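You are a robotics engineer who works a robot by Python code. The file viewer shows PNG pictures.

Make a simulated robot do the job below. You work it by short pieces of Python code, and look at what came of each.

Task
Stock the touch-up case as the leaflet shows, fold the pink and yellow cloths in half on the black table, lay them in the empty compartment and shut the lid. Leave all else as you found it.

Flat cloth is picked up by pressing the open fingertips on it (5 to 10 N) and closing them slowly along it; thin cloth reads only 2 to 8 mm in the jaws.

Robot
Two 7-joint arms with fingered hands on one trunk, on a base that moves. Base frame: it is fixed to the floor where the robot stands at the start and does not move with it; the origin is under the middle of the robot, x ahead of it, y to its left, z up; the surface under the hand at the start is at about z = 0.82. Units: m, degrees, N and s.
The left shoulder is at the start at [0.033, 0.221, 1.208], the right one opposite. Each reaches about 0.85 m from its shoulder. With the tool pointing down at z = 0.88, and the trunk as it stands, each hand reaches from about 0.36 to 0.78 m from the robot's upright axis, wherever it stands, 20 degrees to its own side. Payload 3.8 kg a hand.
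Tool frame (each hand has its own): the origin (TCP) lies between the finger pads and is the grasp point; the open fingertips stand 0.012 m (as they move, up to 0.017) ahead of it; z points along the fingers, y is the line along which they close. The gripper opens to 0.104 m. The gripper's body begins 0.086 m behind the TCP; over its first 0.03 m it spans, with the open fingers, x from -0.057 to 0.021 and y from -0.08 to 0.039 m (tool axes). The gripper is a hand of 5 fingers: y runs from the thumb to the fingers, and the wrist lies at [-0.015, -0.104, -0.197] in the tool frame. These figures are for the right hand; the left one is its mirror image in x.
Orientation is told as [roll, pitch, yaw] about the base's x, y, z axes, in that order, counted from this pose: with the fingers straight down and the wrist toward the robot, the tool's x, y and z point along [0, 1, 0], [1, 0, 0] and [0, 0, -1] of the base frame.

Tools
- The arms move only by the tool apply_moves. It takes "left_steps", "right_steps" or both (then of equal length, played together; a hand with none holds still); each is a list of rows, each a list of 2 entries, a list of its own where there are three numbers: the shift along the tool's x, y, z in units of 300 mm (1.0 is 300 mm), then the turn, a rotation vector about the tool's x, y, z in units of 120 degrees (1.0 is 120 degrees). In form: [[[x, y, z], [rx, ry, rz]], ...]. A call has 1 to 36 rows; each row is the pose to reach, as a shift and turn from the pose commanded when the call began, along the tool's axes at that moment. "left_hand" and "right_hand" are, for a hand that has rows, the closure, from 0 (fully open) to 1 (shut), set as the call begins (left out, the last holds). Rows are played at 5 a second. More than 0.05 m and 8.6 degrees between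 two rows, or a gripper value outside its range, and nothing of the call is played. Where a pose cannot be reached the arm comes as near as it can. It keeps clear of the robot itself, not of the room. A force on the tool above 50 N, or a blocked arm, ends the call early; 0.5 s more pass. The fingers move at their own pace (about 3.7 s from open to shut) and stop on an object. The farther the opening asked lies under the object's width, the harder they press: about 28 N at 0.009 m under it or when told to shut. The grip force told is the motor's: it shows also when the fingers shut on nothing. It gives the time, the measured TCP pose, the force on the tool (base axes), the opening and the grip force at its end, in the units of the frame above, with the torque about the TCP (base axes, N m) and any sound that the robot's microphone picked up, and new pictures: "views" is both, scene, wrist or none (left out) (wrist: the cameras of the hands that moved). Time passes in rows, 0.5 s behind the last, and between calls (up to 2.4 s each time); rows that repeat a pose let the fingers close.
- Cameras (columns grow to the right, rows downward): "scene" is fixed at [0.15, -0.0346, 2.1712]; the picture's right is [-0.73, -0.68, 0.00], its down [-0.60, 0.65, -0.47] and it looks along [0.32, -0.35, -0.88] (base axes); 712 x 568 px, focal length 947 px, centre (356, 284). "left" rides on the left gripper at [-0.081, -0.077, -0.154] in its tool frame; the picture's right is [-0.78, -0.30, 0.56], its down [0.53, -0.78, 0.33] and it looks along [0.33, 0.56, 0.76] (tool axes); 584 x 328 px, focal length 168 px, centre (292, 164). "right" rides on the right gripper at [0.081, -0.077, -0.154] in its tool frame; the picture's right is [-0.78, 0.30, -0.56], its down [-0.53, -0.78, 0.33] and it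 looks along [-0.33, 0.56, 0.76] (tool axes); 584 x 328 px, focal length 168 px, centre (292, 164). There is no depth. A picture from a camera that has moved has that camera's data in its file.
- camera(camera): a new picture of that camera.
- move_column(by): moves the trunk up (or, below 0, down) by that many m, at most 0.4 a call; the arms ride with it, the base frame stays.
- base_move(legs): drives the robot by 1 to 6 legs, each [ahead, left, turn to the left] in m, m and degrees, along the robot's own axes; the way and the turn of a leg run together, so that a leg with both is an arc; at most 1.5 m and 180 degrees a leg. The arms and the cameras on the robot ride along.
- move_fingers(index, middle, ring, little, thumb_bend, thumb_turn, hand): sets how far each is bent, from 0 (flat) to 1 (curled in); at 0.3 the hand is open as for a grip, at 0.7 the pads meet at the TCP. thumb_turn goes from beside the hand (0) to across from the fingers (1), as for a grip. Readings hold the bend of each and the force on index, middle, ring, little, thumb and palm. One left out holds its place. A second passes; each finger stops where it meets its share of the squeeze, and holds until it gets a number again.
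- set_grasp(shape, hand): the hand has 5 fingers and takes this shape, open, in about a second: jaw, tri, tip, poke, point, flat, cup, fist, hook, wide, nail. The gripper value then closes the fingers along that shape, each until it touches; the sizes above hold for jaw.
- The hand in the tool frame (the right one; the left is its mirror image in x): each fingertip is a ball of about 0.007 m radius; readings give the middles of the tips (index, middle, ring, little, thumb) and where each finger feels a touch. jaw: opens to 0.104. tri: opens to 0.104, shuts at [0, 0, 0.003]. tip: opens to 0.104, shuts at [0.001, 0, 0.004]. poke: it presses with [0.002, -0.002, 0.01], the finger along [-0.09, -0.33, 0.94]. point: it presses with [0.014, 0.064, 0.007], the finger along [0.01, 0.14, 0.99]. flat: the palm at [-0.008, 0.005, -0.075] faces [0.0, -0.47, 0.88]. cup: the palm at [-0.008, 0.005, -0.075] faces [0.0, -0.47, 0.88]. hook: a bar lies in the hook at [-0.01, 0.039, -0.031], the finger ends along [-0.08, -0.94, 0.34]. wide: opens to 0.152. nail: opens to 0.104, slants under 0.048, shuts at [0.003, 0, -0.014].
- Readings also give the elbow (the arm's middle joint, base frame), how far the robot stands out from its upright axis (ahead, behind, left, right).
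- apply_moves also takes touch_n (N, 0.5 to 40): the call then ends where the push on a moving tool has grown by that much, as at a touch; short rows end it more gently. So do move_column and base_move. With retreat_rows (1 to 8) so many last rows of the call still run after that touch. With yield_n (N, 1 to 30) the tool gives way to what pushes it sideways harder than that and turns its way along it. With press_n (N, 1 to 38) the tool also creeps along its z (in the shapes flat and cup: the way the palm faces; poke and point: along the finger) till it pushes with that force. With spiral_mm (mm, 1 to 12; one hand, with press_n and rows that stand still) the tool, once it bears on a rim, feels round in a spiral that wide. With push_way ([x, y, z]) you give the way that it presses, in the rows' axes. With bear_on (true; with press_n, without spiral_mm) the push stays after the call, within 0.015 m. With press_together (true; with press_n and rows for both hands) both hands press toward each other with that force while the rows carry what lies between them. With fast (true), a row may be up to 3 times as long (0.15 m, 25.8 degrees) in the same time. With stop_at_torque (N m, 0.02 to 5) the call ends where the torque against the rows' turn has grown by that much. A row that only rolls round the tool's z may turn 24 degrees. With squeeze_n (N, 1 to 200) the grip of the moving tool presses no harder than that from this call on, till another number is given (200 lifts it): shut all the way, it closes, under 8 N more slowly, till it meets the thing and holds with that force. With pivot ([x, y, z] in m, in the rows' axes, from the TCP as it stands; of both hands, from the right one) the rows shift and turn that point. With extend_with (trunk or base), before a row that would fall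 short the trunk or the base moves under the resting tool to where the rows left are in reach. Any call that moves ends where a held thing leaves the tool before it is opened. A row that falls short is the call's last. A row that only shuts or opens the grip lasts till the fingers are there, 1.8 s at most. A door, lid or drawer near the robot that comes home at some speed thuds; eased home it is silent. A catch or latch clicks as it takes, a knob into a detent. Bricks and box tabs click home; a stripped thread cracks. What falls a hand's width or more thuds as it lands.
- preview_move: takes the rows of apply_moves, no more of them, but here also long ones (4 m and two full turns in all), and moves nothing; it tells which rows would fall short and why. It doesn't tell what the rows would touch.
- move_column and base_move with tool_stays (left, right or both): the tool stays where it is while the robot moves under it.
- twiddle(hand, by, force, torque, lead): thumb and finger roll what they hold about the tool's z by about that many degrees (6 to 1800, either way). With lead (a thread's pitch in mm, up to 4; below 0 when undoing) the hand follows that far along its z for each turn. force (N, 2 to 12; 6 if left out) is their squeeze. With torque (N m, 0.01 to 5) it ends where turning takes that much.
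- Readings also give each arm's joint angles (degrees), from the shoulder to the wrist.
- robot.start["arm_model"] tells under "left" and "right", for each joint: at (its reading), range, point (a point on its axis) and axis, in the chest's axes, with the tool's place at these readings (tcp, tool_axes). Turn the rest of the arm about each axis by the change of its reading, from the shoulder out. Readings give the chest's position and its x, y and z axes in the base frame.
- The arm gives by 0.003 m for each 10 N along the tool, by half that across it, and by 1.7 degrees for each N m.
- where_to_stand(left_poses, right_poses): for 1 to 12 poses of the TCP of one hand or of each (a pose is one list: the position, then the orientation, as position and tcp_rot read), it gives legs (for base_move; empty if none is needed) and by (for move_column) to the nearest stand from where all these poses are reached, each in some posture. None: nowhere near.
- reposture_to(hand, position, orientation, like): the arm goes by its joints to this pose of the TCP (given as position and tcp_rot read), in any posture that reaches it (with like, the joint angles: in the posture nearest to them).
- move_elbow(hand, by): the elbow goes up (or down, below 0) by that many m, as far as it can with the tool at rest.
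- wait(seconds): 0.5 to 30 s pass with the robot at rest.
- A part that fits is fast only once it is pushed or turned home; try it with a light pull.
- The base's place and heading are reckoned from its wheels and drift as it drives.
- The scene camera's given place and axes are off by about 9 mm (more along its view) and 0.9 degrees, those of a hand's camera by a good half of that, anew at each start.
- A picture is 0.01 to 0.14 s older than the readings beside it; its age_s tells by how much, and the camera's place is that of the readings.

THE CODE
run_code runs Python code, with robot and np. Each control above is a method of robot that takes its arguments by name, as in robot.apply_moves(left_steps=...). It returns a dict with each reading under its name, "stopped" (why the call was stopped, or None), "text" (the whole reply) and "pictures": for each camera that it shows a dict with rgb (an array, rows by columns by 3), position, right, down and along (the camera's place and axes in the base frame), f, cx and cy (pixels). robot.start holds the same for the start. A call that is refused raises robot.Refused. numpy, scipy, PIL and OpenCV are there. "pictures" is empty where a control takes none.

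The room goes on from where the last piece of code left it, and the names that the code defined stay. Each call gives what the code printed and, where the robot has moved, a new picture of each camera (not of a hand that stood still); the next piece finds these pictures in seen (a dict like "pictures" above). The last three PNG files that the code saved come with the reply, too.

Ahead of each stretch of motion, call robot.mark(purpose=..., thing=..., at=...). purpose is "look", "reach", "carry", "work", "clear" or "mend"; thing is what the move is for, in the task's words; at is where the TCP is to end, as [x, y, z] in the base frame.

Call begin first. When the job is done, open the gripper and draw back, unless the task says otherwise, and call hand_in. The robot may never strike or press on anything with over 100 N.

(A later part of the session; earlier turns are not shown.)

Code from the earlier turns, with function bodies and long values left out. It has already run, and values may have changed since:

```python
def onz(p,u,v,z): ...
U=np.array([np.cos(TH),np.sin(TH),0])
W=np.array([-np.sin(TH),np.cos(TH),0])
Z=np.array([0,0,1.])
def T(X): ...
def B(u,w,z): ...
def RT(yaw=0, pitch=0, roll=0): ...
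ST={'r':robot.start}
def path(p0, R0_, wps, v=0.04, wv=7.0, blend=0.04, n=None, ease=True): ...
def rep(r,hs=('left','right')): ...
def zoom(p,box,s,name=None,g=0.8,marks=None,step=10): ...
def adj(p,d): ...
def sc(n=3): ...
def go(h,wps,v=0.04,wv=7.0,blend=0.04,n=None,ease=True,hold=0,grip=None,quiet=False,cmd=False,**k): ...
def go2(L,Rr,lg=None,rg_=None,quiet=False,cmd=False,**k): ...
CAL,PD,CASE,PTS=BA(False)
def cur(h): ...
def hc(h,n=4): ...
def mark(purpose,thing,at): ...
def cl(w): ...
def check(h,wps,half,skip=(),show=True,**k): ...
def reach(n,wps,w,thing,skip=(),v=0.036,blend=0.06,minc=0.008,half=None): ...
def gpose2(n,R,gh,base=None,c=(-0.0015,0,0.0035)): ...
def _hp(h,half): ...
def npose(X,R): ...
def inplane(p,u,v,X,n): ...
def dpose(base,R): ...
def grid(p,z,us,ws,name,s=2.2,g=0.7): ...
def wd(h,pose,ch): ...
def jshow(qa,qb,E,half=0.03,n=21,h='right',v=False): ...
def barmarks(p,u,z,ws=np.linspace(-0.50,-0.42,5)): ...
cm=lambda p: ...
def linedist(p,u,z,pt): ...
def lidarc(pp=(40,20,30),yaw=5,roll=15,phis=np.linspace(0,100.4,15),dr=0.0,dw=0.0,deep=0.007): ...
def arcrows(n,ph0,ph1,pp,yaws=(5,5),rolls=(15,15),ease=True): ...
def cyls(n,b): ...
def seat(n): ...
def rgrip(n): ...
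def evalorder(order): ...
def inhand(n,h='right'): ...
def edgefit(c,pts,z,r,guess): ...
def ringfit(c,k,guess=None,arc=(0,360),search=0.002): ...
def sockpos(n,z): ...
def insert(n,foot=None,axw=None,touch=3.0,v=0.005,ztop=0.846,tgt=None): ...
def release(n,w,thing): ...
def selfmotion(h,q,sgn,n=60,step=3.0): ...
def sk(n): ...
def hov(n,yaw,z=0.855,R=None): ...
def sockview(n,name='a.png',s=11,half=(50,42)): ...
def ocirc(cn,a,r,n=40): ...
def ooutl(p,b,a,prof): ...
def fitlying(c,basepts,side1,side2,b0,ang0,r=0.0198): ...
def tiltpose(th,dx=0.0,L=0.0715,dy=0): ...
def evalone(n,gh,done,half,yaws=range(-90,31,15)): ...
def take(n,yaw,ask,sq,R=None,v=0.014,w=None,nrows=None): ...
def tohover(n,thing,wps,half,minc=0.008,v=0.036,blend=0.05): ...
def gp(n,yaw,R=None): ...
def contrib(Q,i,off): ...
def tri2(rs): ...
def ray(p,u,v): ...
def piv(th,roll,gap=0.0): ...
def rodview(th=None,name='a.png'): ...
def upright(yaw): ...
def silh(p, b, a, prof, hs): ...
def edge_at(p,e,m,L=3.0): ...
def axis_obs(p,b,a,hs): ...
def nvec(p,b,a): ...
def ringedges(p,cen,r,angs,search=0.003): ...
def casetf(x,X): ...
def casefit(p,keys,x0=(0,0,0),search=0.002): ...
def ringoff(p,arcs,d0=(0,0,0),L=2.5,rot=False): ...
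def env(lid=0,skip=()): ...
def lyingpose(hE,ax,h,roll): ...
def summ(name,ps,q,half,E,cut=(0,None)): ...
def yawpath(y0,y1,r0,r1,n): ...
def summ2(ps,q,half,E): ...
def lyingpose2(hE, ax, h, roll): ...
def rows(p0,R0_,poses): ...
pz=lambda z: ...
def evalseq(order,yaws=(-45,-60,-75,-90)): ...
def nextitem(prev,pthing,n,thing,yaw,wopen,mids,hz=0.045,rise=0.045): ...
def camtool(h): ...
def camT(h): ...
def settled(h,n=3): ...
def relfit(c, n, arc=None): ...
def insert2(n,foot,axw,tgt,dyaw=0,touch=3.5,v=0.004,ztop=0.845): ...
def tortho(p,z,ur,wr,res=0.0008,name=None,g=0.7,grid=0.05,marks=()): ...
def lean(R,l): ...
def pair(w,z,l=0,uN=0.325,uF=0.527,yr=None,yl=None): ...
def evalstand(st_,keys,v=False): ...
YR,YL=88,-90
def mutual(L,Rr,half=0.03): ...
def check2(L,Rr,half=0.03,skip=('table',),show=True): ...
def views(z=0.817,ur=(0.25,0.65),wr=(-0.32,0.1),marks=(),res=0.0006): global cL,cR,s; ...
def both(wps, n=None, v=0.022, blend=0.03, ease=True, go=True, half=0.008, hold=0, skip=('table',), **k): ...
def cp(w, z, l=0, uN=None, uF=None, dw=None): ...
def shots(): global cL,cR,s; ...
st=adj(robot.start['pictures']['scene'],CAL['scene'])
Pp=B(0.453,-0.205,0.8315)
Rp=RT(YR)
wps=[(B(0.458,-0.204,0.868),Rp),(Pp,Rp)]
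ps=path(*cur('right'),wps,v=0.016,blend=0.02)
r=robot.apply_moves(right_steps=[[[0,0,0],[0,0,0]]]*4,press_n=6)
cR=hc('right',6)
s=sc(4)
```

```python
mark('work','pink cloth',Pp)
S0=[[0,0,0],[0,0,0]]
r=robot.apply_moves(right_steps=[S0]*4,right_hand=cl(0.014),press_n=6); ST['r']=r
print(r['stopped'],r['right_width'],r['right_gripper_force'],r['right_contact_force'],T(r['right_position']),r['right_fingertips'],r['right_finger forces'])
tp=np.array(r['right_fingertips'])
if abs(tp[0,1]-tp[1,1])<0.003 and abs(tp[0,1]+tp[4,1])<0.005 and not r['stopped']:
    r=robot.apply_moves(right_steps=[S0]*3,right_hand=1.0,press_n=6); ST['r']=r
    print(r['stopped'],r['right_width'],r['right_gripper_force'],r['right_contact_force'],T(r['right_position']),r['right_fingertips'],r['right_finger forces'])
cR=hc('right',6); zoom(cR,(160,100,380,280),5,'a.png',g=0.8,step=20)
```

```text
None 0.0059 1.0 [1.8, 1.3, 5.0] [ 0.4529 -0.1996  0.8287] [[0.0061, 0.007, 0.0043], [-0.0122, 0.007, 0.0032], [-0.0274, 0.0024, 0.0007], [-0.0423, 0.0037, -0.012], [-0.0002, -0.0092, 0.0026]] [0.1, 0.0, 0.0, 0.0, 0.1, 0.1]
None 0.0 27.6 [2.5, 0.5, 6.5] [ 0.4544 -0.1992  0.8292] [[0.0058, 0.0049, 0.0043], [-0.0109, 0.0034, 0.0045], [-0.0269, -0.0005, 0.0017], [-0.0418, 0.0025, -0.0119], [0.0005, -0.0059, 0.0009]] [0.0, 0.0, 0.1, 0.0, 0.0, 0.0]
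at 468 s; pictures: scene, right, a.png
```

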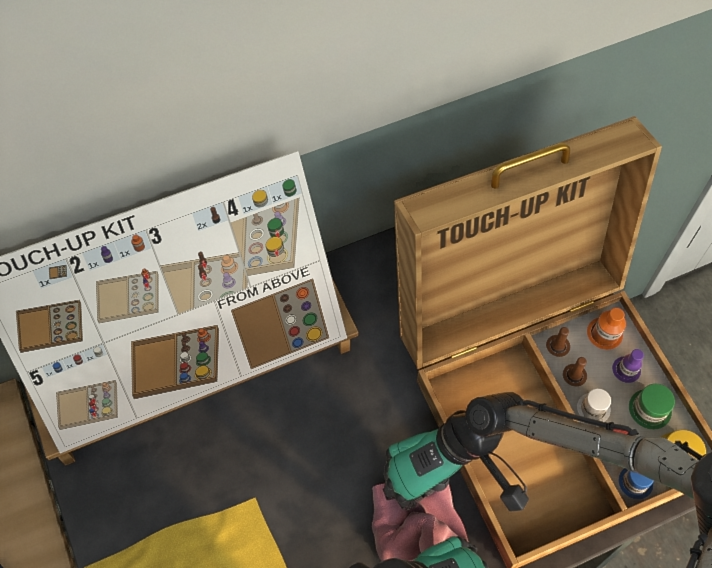

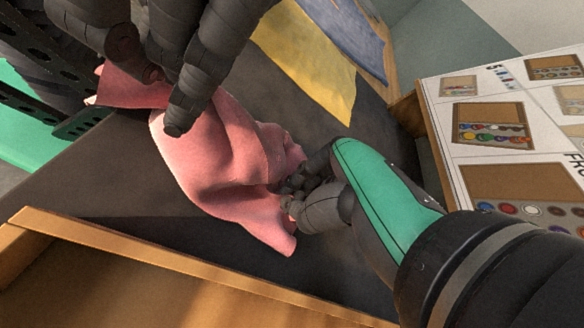

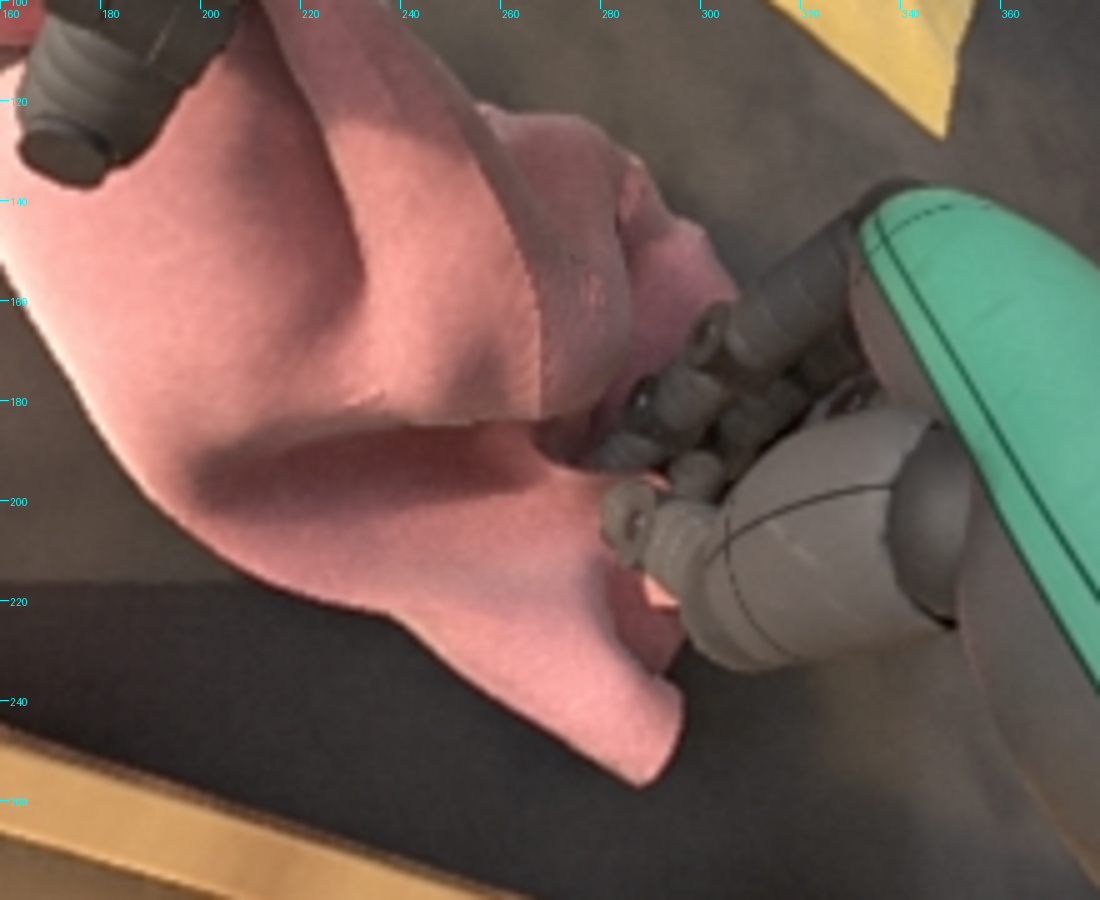

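```python
w1=((B(0.309,-0.186,0.897),lean(RT(YL),3)),(B(0.463,-0.203,0.862),RT(YR)))
w2=((B(0.33,-0.186,0.968),lean(RT(YL),3)),(B(0.52,-0.190,0.967),lean(RT(YR),3)))
mark('work','pink cloth',w2[1][0])
r=both([w1,w2],v=0.013,blend=0.025)
print(r['right_fingertips'],r['left_fingertips'])
cL=hc('left',5); cR=hc('right',5); s=sc()
zoom(cL,(160,100,440,328),4,'a.png',g=0.65,step=20); zoom(cR,(40,20,360,300),3.6,'b.png',g=0.7,step=20)
zoom(s,(300,360,520,568),5,'c.png',g=0.7,step=20)
```

```text
left 14 [('cF', (0.081, 0, 1)), ('cL', (0.081, 0, 1)), ('floor', (0.102, 0, 0))] q [  57.  -15.  -85.   72. -105.   58.  147.] marg 8.0 err 0.0001
right 14 [('cL', (0.044, 0, 26)), ('floor', (0.061, 0, 25)), ('lidL', (0.085, 13, 44))] q [ 18.  77. -30.  93. 108. -62. -67.] marg 44.0 err 0.0003
['every row is in reach'] mutual (0.056, 0) step 0.3 deg 0.014 m
t 471.2 stopped: None
left T [ 0.3296 -0.1835  0.9675] rpy [-0.3, -2.8, -113.0] F [0.1, 0.6, -0.1] w 0.0 g 27.3 elbow [0.1749 0.2123 1.167 ] q [59.2, -15.5, -86.5, 72.0, -102.4, 56.7, 147.3] ff [0.1, 0.0, 0.0, 0.0, 0.0, 0.0]
right T [ 0.5187 -0.1881  0.9629] rpy [0.1, 2.9, 65.2] F [-0.2, -0.6, 0.0] w 0.0 g 28.2 elbow [ 0.2471 -0.4284  1.2458] q [22.1, 78.1, -35.5, 92.4, 110.3, -60.4, -68.0] ff [0.0, 0.0, 0.0, 0.0, 0.0, 0.0]
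    left joints allow a turn about the tool's z of: [10.0, -10.0]
    right joints allow a turn about the tool's z of: [40.0, -130.0]
    robot x, y, heading: [0.0002, 0.0111, -0.2]
    chest position: [-0.0298, 0.0122, 1.31]
[[0.0073, 0.0046, 0.0046], [-0.0117, 0.0016, 0.0044], [-0.0269, -0.0005, 0.0017], [-0.0418, 0.0025, -0.0119], [0.001, -0.0049, 0.0027]] [[-0.0069, 0.005, 0.0039], [0.0112, 0.0028, 0.0042], [0.0265, -0.0003, -0.0004], [0.0436, 0.0397, -0.0118], [-0.0008, -0.0087, 0.0013]]
at 473 s; pictures: scene, right, left, a.png, b.png, c.png
```

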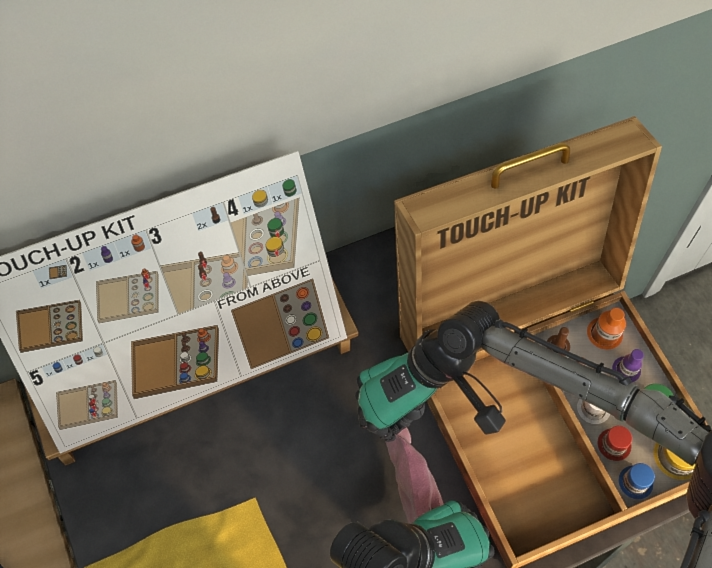

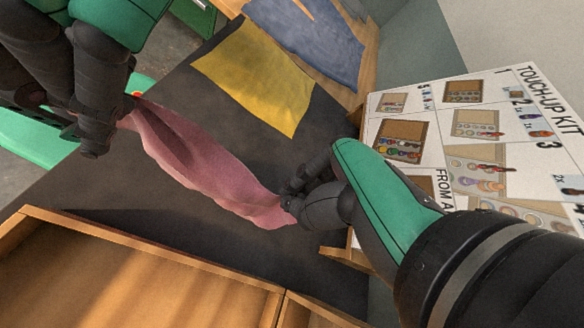

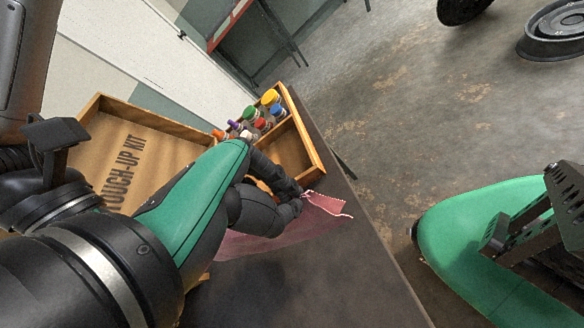

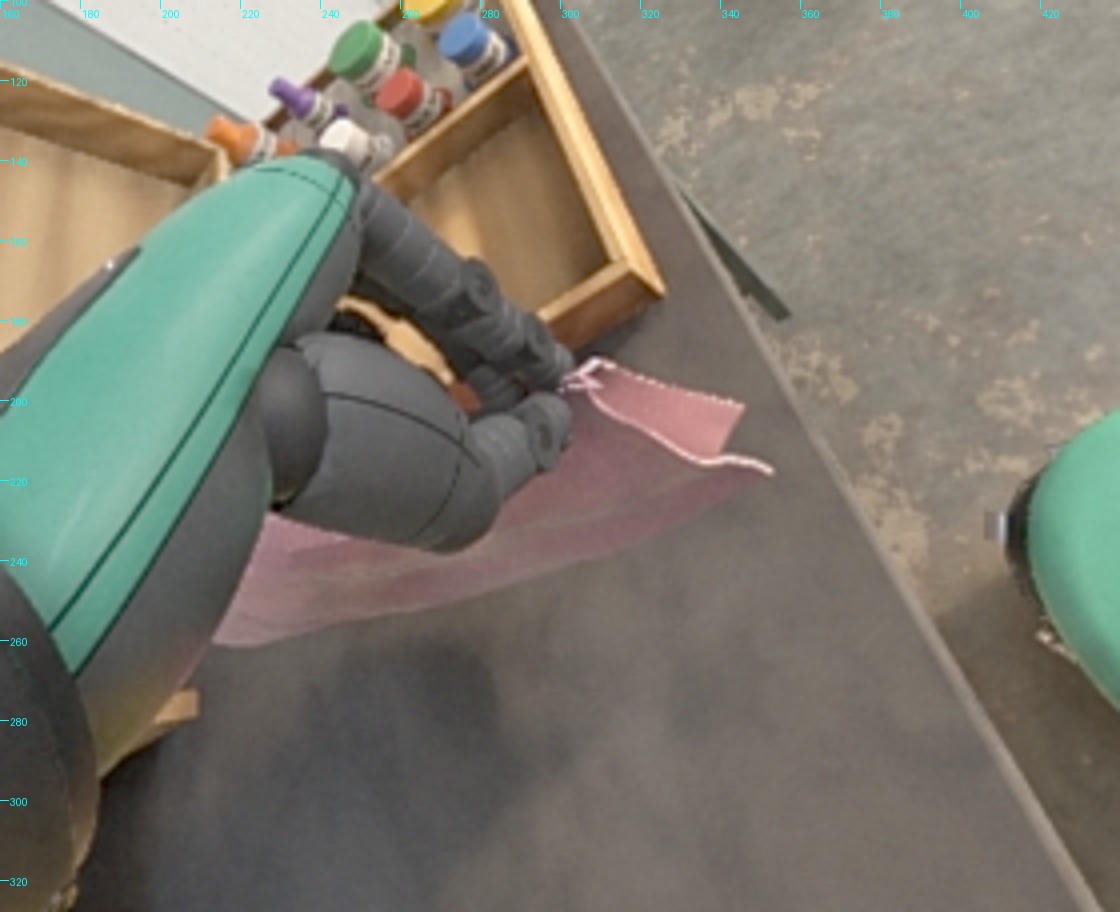

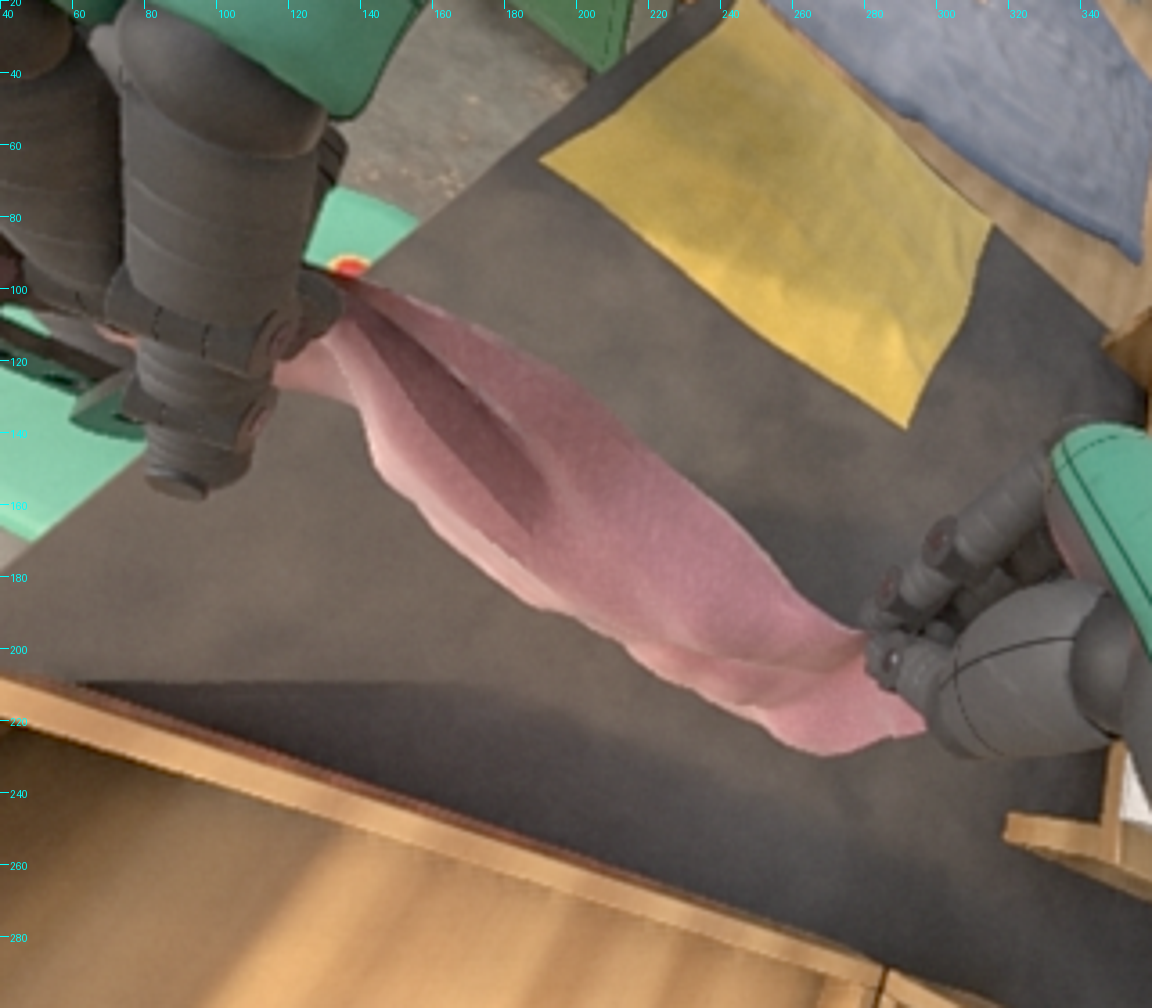

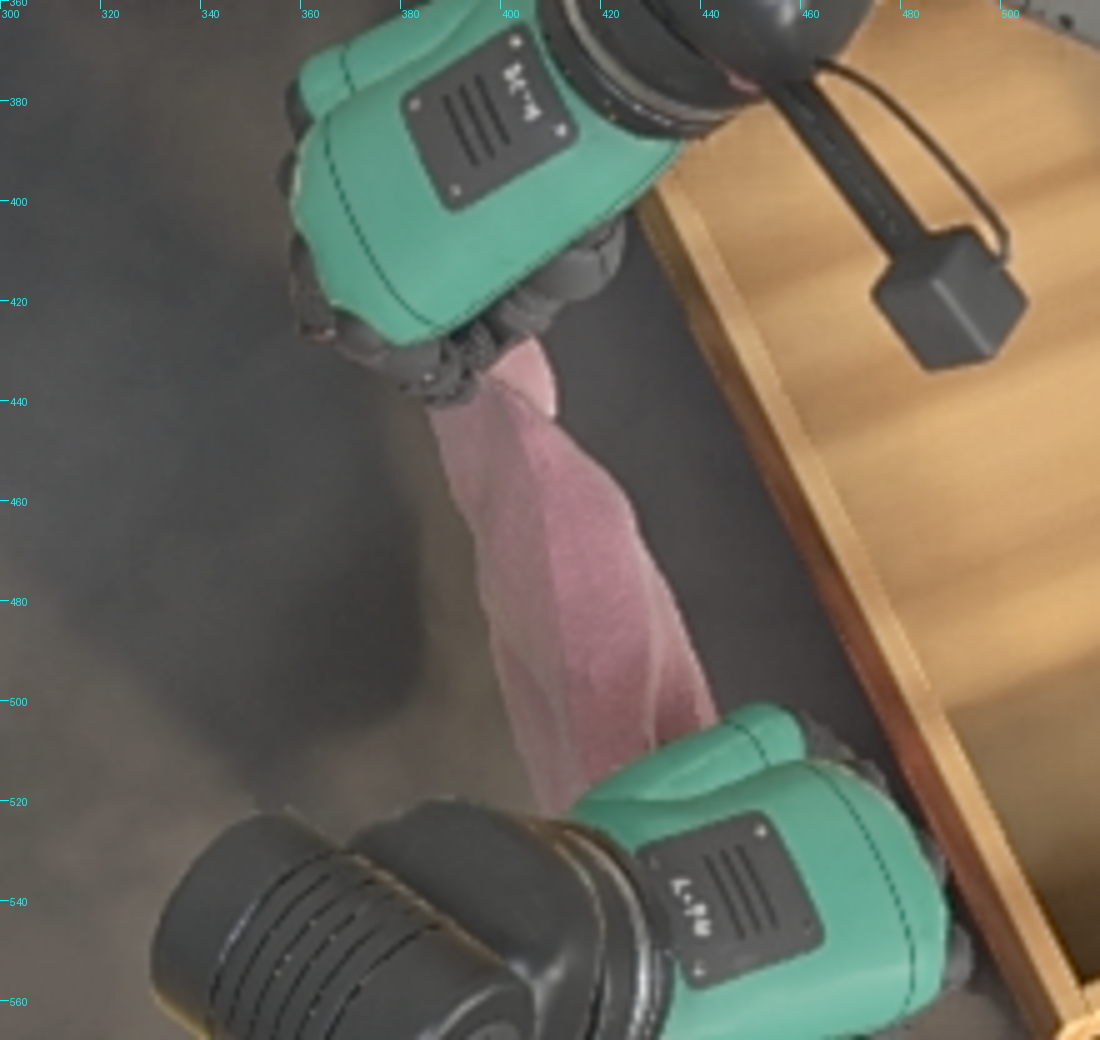

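```python
def lay(seq,uN,uF,dw=0.005): return [cp(w,z,l,uN,uF,dw) for w,z,l in seq]
seq=[(-0.180,0.947,6),(-0.147,0.917,13),(-0.107,0.878,21),(-0.078,0.846,26)]
wp=lay(seq,0.329,0.522)
print(both(wp,v=0.014,blend=0.03,go=False,half=0.028,skip=()))
```

```text
left 14 [('table', (0.006, 13, 24)), ('cL', (0.113, 2, 0)), ('cF', (0.114, 2, 0))] q [ 43.   6. -84.  67. -66.  45.  92.] marg 8.0 err 0.0001
right 14 [('table', (0.005, 13, 0)), ('lidL', (0.082, 1, 44)), ('lidF', (0.083, 1, 44))] q [ 37.  45. -50.  80.  62. -72. -42.] marg 43.0 err 0.0001
['every row is in reach'] mutual (0.089, 0) step 2.1 deg 0.016 m
(True, 0.005)
at 473 s; pictures: scene
```

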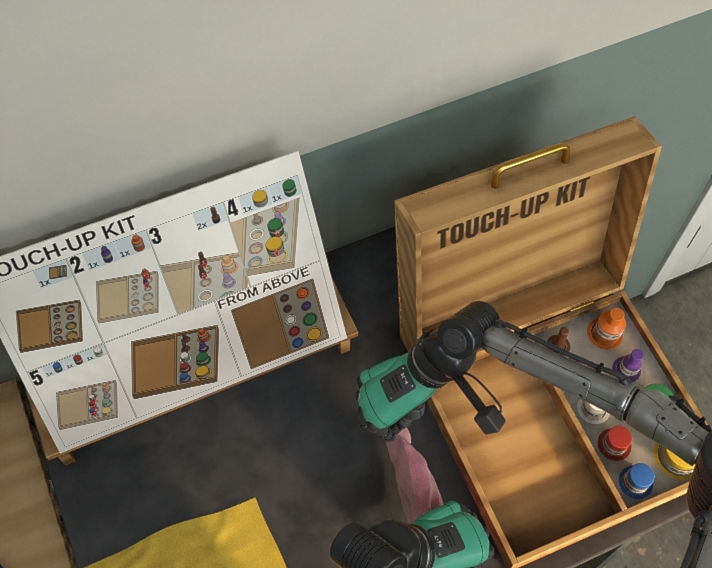

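```python
mark('work','pink cloth',wp[-1][1][0])
r=both(wp,v=0.014,blend=0.03,half=0.028,skip=())
print(r['right_fingertips'],r['left_fingertips'])
cL=hc('left',5); cR=hc('right',5); s=sc()
zoom(cL,(160,100,440,328),4,'a.png',g=0.65,step=20); tortho(cR,0.82,(0.26,0.60),(-0.30,0.02),0.0004,'b.png',g=0.8,grid=0.05)
tortho(s,0.82,(0.26,0.60),(-0.30,0.02),0.0004,'c.png');
```

```text
left 14 [('table', (0.006, 13, 24)), ('cL', (0.113, 2, 0)), ('cF', (0.114, 2, 0))] q [ 43.   6. -84.  67. -66.  45.  92.] marg 8.0 err 0.0001
right 14 [('table', (0.005, 13, 0)), ('lidL', (0.082, 1, 44)), ('lidF', (0.083, 1, 44))] q [ 37.  45. -50.  80.  62. -72. -42.] marg 43.0 err 0.0001
['every row is in reach'] mutual (0.089, 0) step 2.1 deg 0.016 m
t 475.8 stopped: None
left T [ 0.3286 -0.0715  0.8476] rpy [0.0, -25.8, -113.0] F [0.2, 0.2, 0.3] w 0.0 g 27.8 elbow [0.0879 0.2916 1.0811] q [38.7, 5.7, -76.6, 67.7, -75.0, 49.1, 95.2] ff [0.0, 0.0, 0.1, 0.0, 0.0, 0.0]
right T [ 0.5211 -0.0764  0.8453] rpy [-1.1, 26.1, 64.8] F [-0.7, -0.6, -0.3] w 0.0 g 27.7 elbow [ 0.3034 -0.3078  1.146 ] q [38.9, 45.9, -53.8, 80.2, 64.3, -70.3, -41.2] ff [0.0, 0.0, 0.1, 0.0, 0.0, 0.1]
    left joints allow a turn about the tool's z of: [50.0, -30.0]
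    right joints allow a turn about the tool's z of: [190.0, -60.0]
    robot x, y, heading: [0.0002, 0.0111, -0.2]
    chest position: [-0.0299, 0.0123, 1.3088]
[[0.0073, 0.0046, 0.0046], [-0.0117, 0.0016, 0.0044], [-0.0269, -0.0005, 0.0017], [-0.0418, 0.0025, -0.0119], [0.0014, -0.0036, 0.0008]] [[-0.0069, 0.005, 0.0039], [0.0112, 0.0028, 0.0042], [0.0265, -0.0003, -0.0004], [0.0436, 0.0397, -0.0118], [-0.0008, -0.0087, 0.0013]]
at 476 s; pictures: scene, right, left, a.png, b.png, c.png
```

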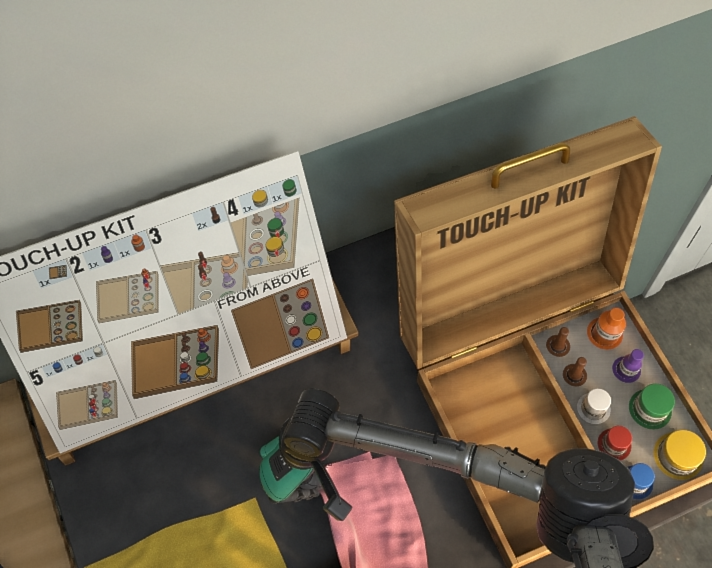

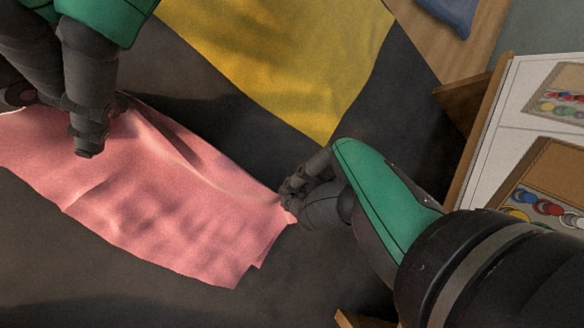

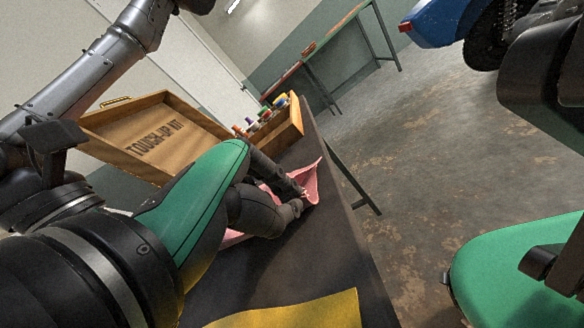

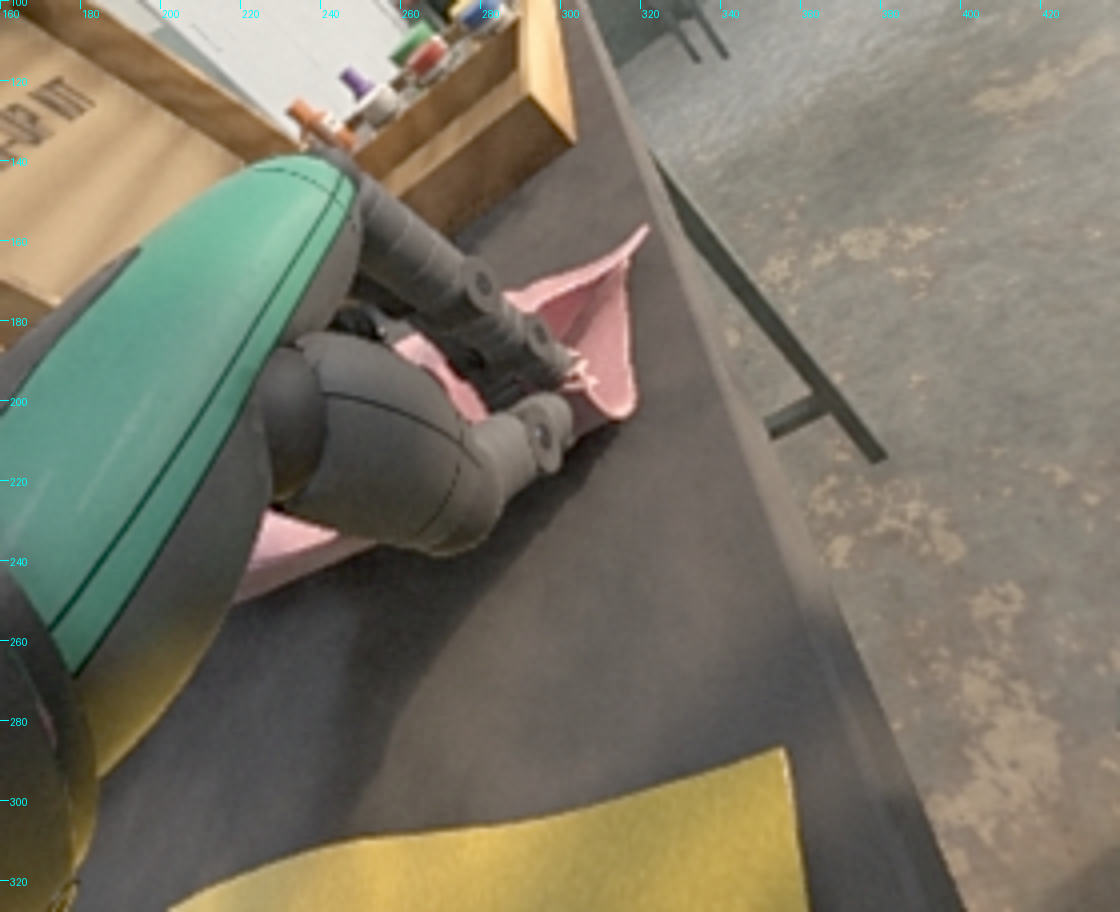

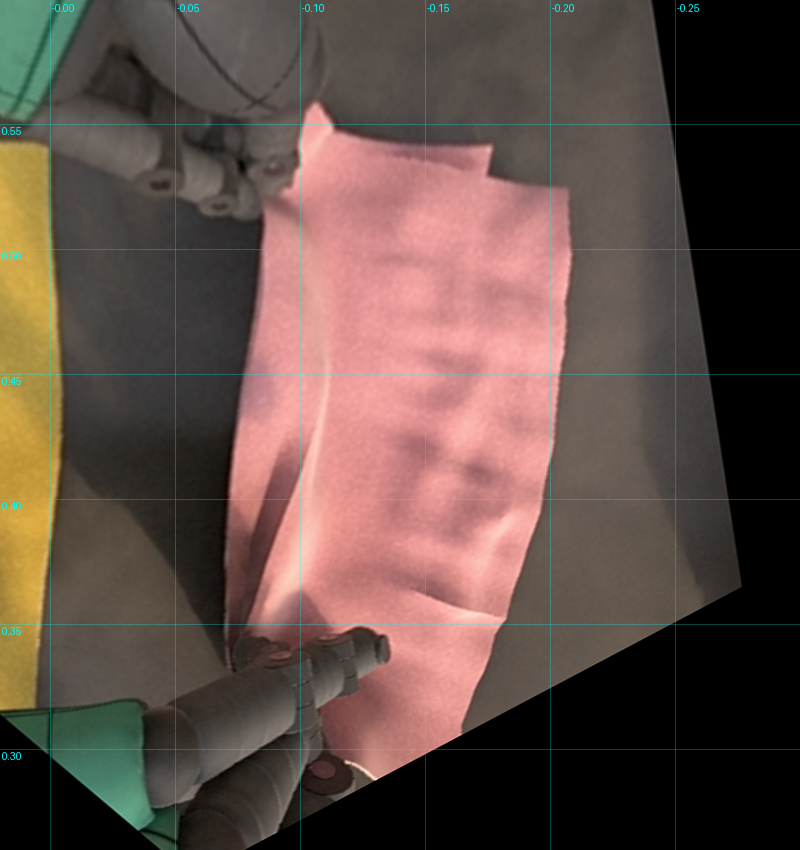

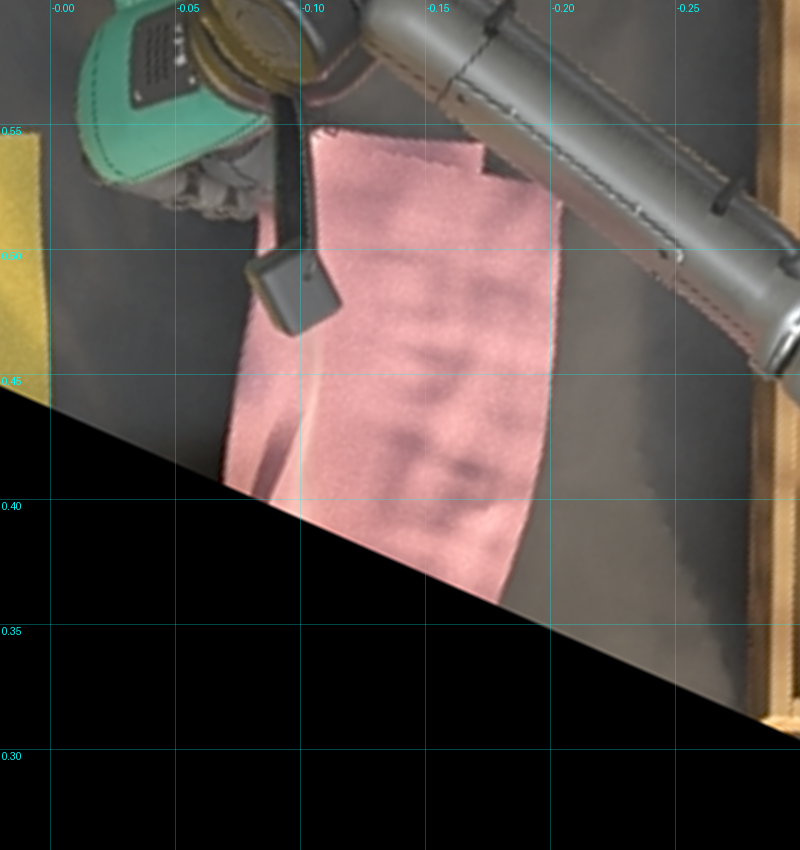

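```python
cL=hc('left',10)
zoom(cL,(280,145,340,215),14,'a.png',g=0.8,step=10)
for px in [(322,156.5),(316.5,165),(318,200),(314,204.5)]:
    print(px,[T(onz(cL,px,z)).round(4) for z in (0.817,0.822,0.83)])
print(T(cL['position']))
```

```text
Traceback (most recent call last):
  File "code253", line 4, in <module>
    print(px,[T(onz(cL,px,z)).round(4) for z in (0.817,0.822,0.83)])
                ~~~^^^^^^^^^
TypeError: onz() missing 1 required positional argument: 'z'
at 476 s; pictures: a.png
```

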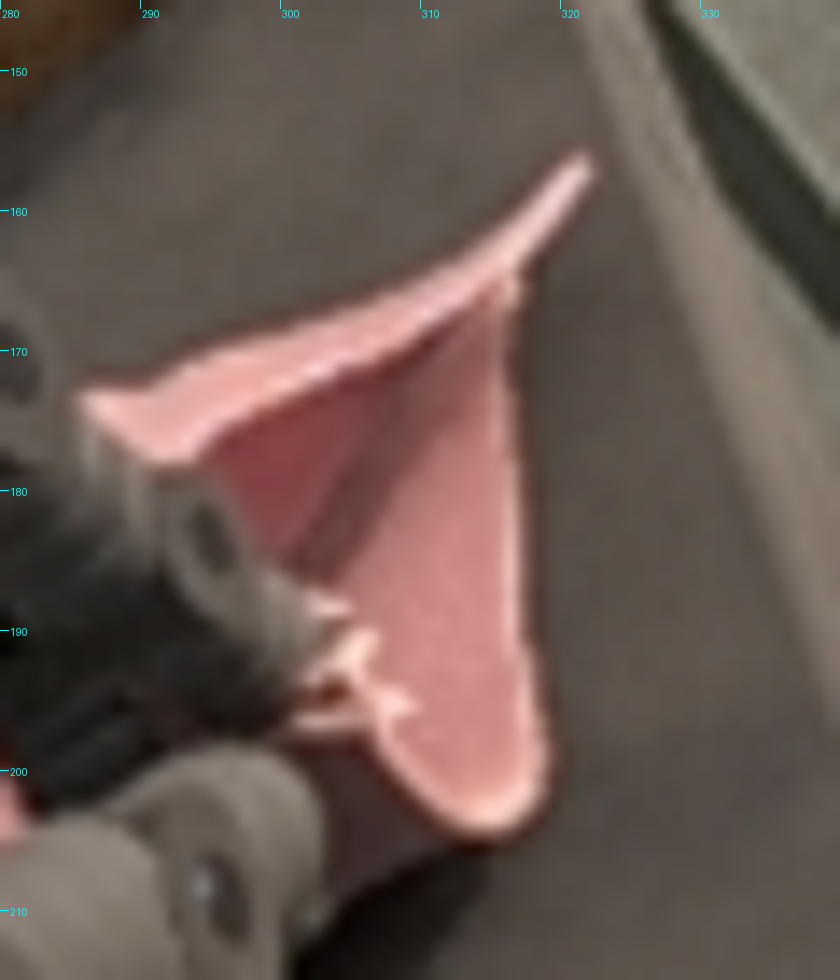

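```python
for px in [(322,156),(317,164.5),(318.5,200),(314,204.5)]:
    print(px,[T(onz(cL,px[0],px[1],z)).round(4) for z in (0.817,0.822,0.83)])
print(T(cL['position']))
```

```text
(322, 156) [array([ 0.2886, -0.163 ,  0.817 ]), array([ 0.2871, -0.155 ,  0.822 ]), array([ 0.2846, -0.1421,  0.83  ])]
(317, 164.5) [array([ 0.3004, -0.1505,  0.817 ]), array([ 0.2984, -0.1429,  0.822 ]), array([ 0.2953, -0.1308,  0.83  ])]
(318.5, 200) [array([ 0.3108, -0.0833,  0.817 ]), array([ 0.3085, -0.0782,  0.822 ]), array([ 0.3047, -0.0699,  0.83  ])]
(314, 204.5) [array([ 0.318 , -0.0805,  0.817 ]), array([ 0.3154, -0.0754,  0.822 ]), array([ 0.3112, -0.0672,  0.83  ])]
[0.2452 0.0609 0.9561]
at 476 s; pictures: none, as the robot has not moved
```

```python
pL,RL=cur('left'); pR,RR=cur('right')
Lw=[(B(0.329,-0.05,0.868),lean(RT(YL),22)),(B(0.33,0.03,0.915),lean(RT(YL),10))]
Rw=[(B(0.521,-0.072,0.868),lean(RT(YR),20)),(B(0.52,-0.078,0.895),lean(RT(YR),0))]
L=[(pL,RL)]+path(pL,RL,Lw,n=9,blend=0.025); Rr=[(pR,RR)]+path(pR,RR,Rw,n=9,blend=0.02)
ok,m=check2(L,Rr,0.029,())
if ok and m>0.002:
    mark('clear','pink cloth',Rw[-1][0])
    r=go2(L,Rr,lg=cl(0.045),rg_=cl(0.045))
    cL=hc('left',5); cR=hc('right',5); s=sc()
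    zoom(cL,(160,60,440,288),4,'a.png',g=0.65,step=20); tortho(cR,0.82,(0.26,0.60),(-0.28,0.04),0.0004,'b.png',g=0.8,grid=0.05)
    tortho(s,0.82,(0.26,0.60),(-0.28,0.04),0.0004,'c.png');
```

```text
left 10 [('table', (0.006, 0, 24)), ('cL', (0.166, 0, 0)), ('cF', (0.167, 0, 0))] q [ 47.  20. -73.  90. -92.  61. 120.] marg 29.0 err 0.0001
right 10 [('table', (0.004, 0, 0)), ('leaflet', (0.102, 1, 38)), ('shelf', (0.104, 0, 38))] q [ 30.  60. -45.  87.  96. -55. -60.] marg 45.0 err 0.0001
['every row is in reach'] mutual (0.089, 0) step 3.6 deg 0.019 m
t 479.7 stopped: None
left T [0.3301 0.0334 0.9147] rpy [0.2, -10.4, -113.0] F [0.1, 0.7, 0.0] w 0.0443 g 0.1 elbow [0.0944 0.3812 1.14  ] q [53.2, 21.6, -81.1, 89.7, -84.6, 54.4, 118.9] ff [0.0, 0.1, 0.0, 0.0, 0.0, 0.1]
right T [ 0.5198 -0.0751  0.8954] rpy [0.1, 0.3, 65.0] F [0.2, -0.1, -0.1] w 0.045 g 0.0 elbow [ 0.2714 -0.3682  1.165 ] q [27.2, 57.6, -40.1, 87.0, 92.8, -57.5, -59.2] ff [0.1, 0.0, 0.0, 0.0, 0.0, 0.0]
    left joints allow a turn about the tool's z of: [360.0, -30.0]
    right joints allow a turn about the tool's z of: [270.0, -130.0]
    robot x, y, heading: [0.0002, 0.0111, -0.2]
    chest position: [-0.0299, 0.0126, 1.3102]
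at 480 s; pictures: scene, right, left, a.png, b.png, c.png
```

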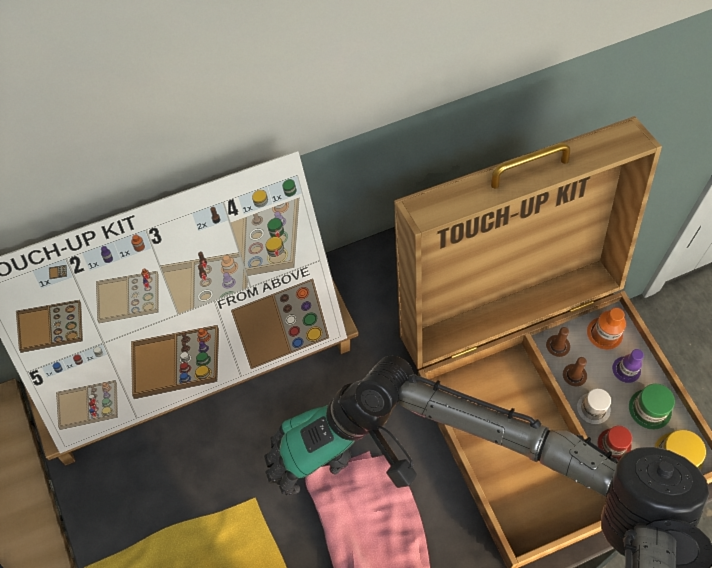

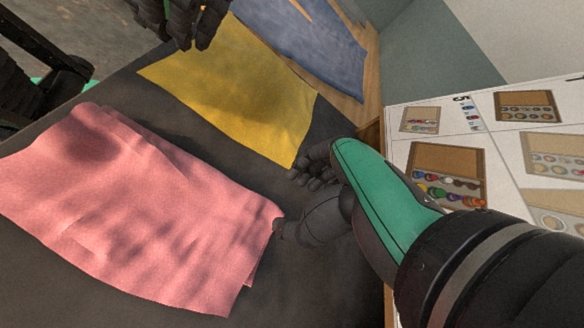

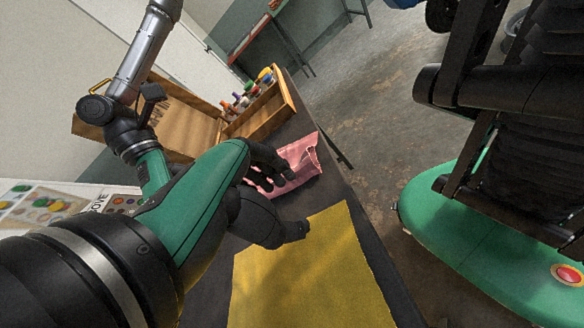

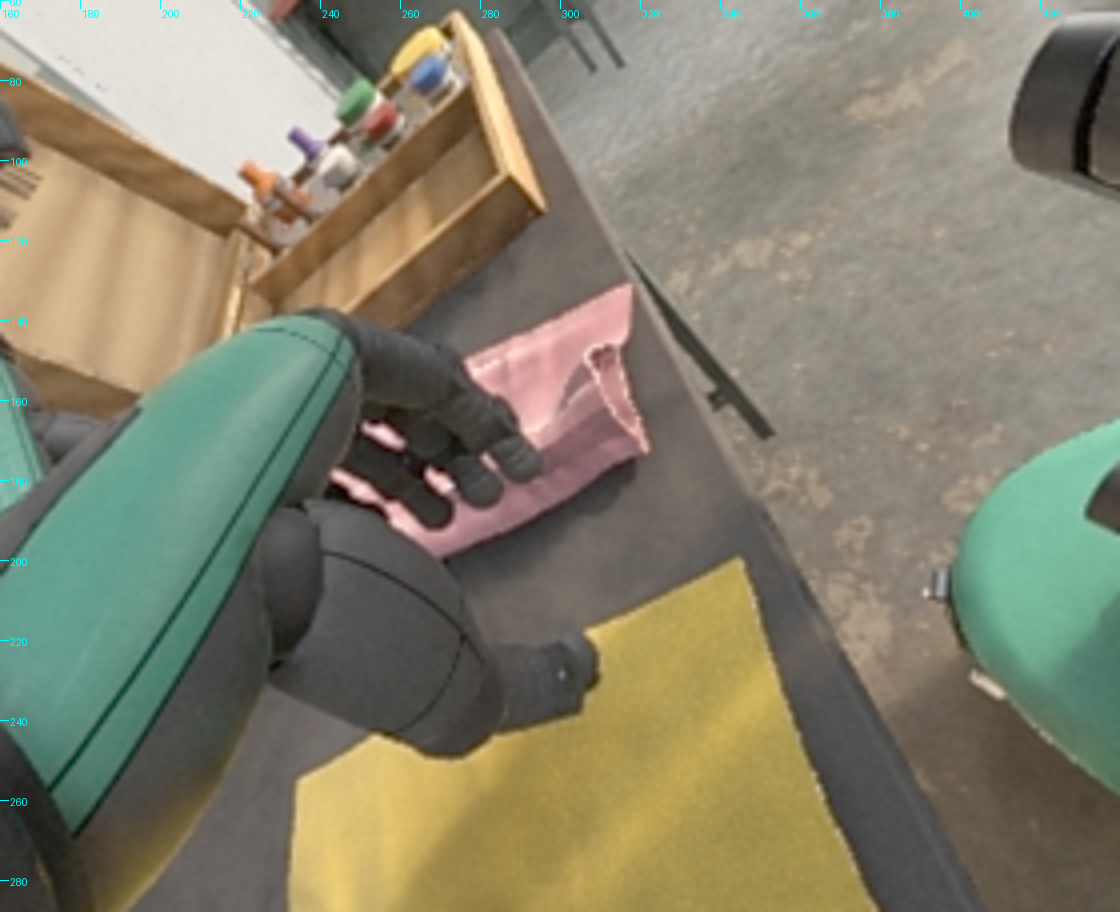

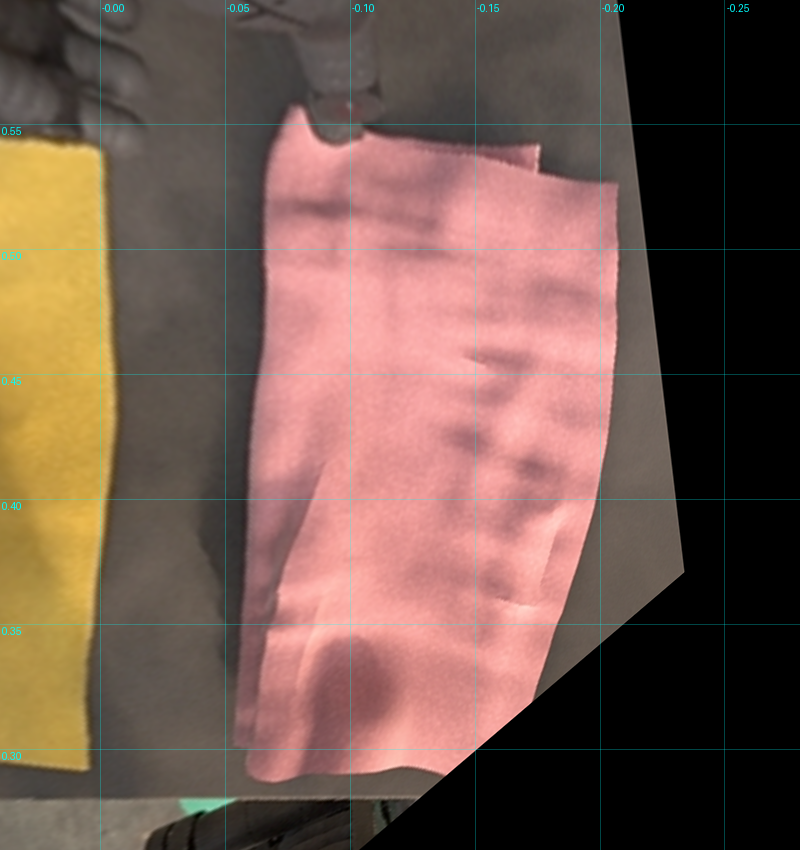

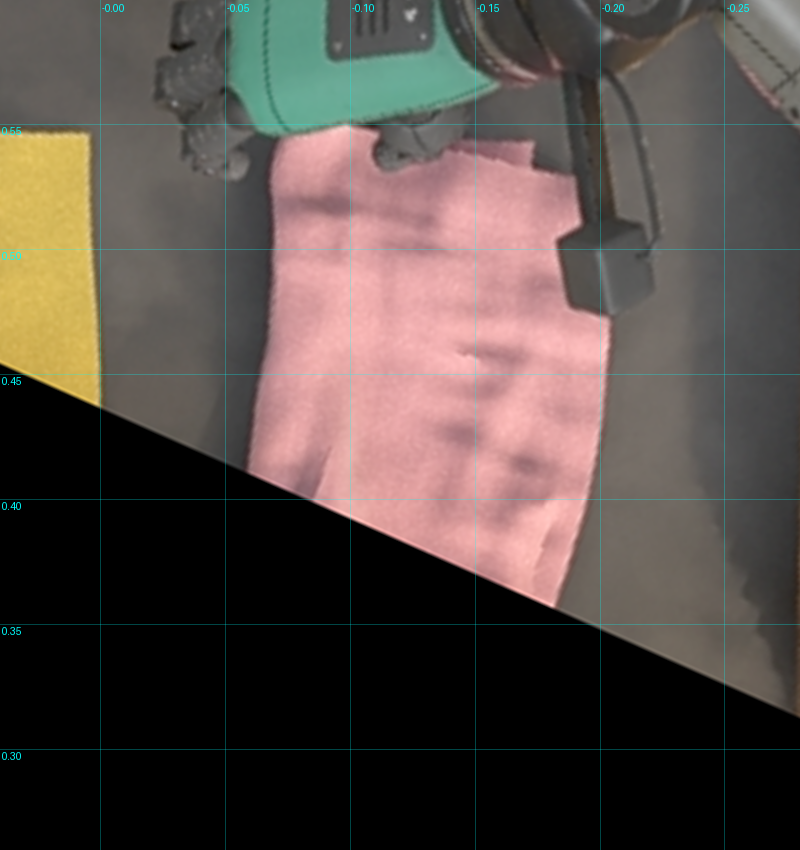

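```python
Rs=lean(RT(YR),15)
tipm=np.array([-0.002,0.0297,0.0044])
Pc=B(0.497,-0.122,0.8295)            # middle of the index/middle tip balls
P0=Pc-Rs@tipm; print(T(P0), T(P0+Rs@np.array([0,-0.0297,0.003])))
wps=[(P0+Z*0.02+W*0.004,lean(RT(YR),12)),(P0,Rs)]
ok,c=check('right',wps,0.03,skip=('table',),v=0.02,blend=0.02)
mark('mend','pink cloth',P0)
r=go('right',wps,v=0.02,blend=0.02)
r=robot.apply_moves(right_steps=[S0]*4,press_n=3); ST['r']=r; print(T(r['right_position']),r['right_contact_force'],r['stopped'])
p,R=cur('right'); d=U*0.014+W*0.031
ps=[(p+d*k,R) for k in (0.12,0.3,0.5,0.7,0.88,1.0)]
r=robot.apply_moves(right_steps=rows(p,R,ps),press_n=3); ST['r']=r; rep(r,('right',))
cL=hc('left',5); cR=hc('right',5); s=sc()
zoom(cL,(230,110,350,220),9,'a.png',g=0.65,step=20); tortho(cR,0.82,(0.26,0.60),(-0.28,0.04),0.0004,'b.png',g=0.8,grid=0.05)
tortho(s,0.82,(0.26,0.60),(-0.28,0.04),0.0004,'c.png');
```

```text
[ 0.494  -0.1495  0.8414] [ 0.4929 -0.1789  0.8462]
7 rows ['every row is in reach'] [('cL', (0.088, 6, 24)), ('floor', (0.098, 6, 24)), ('lidL', (0.107, 0, 44)), ('leaflet', (0.112, 0, 19))] q [ 23.  62. -45.  89.  81. -57. -54.] minmarg 53.0 q6 57.0
t 481.5 stopped: None
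right T [ 0.4929 -0.1445  0.8405] rpy [-0.2, 14.8, 65.0] F [-0.3, -0.5, 0.0] w 0.045 g 0.1 elbow [ 0.2607 -0.3835  1.1719] q [23.6, 61.5, -44.9, 88.8, 81.4, -57.3, -53.7] ff [0.0, 0.1, 0.0, 0.1, 0.0, 0.0]
    right joints allow a turn about the tool's z of: [260.0, -140.0]
    robot x, y, heading: [0.0002, 0.0111, -0.2]
    chest position: [-0.0298, 0.0126, 1.3102]
[ 0.4931 -0.1462  0.8365] [0.2, -0.3, 3.1] None
t 484.6 stopped: None
right T [ 0.5069 -0.1172  0.8352] rpy [-0.3, 14.5, 65.1] F [-2.6, -3.4, 8.5] w 0.0446 g 0.0 elbow [ 0.2719 -0.3591  1.156 ] q [27.6, 55.5, -46.0, 84.0, 78.4, -59.4, -53.3] ff [0.1, 0.0, 0.1, 0.0, 0.0, 0.1]
    right joints allow a turn about the tool's z of: [240.0, -130.0]
    robot x, y, heading: [0.0002, 0.0111, -0.2]
    chest position: [-0.0312, 0.0127, 1.3101]
at 485 s; pictures: scene, right, a.png, b.png, c.png
```

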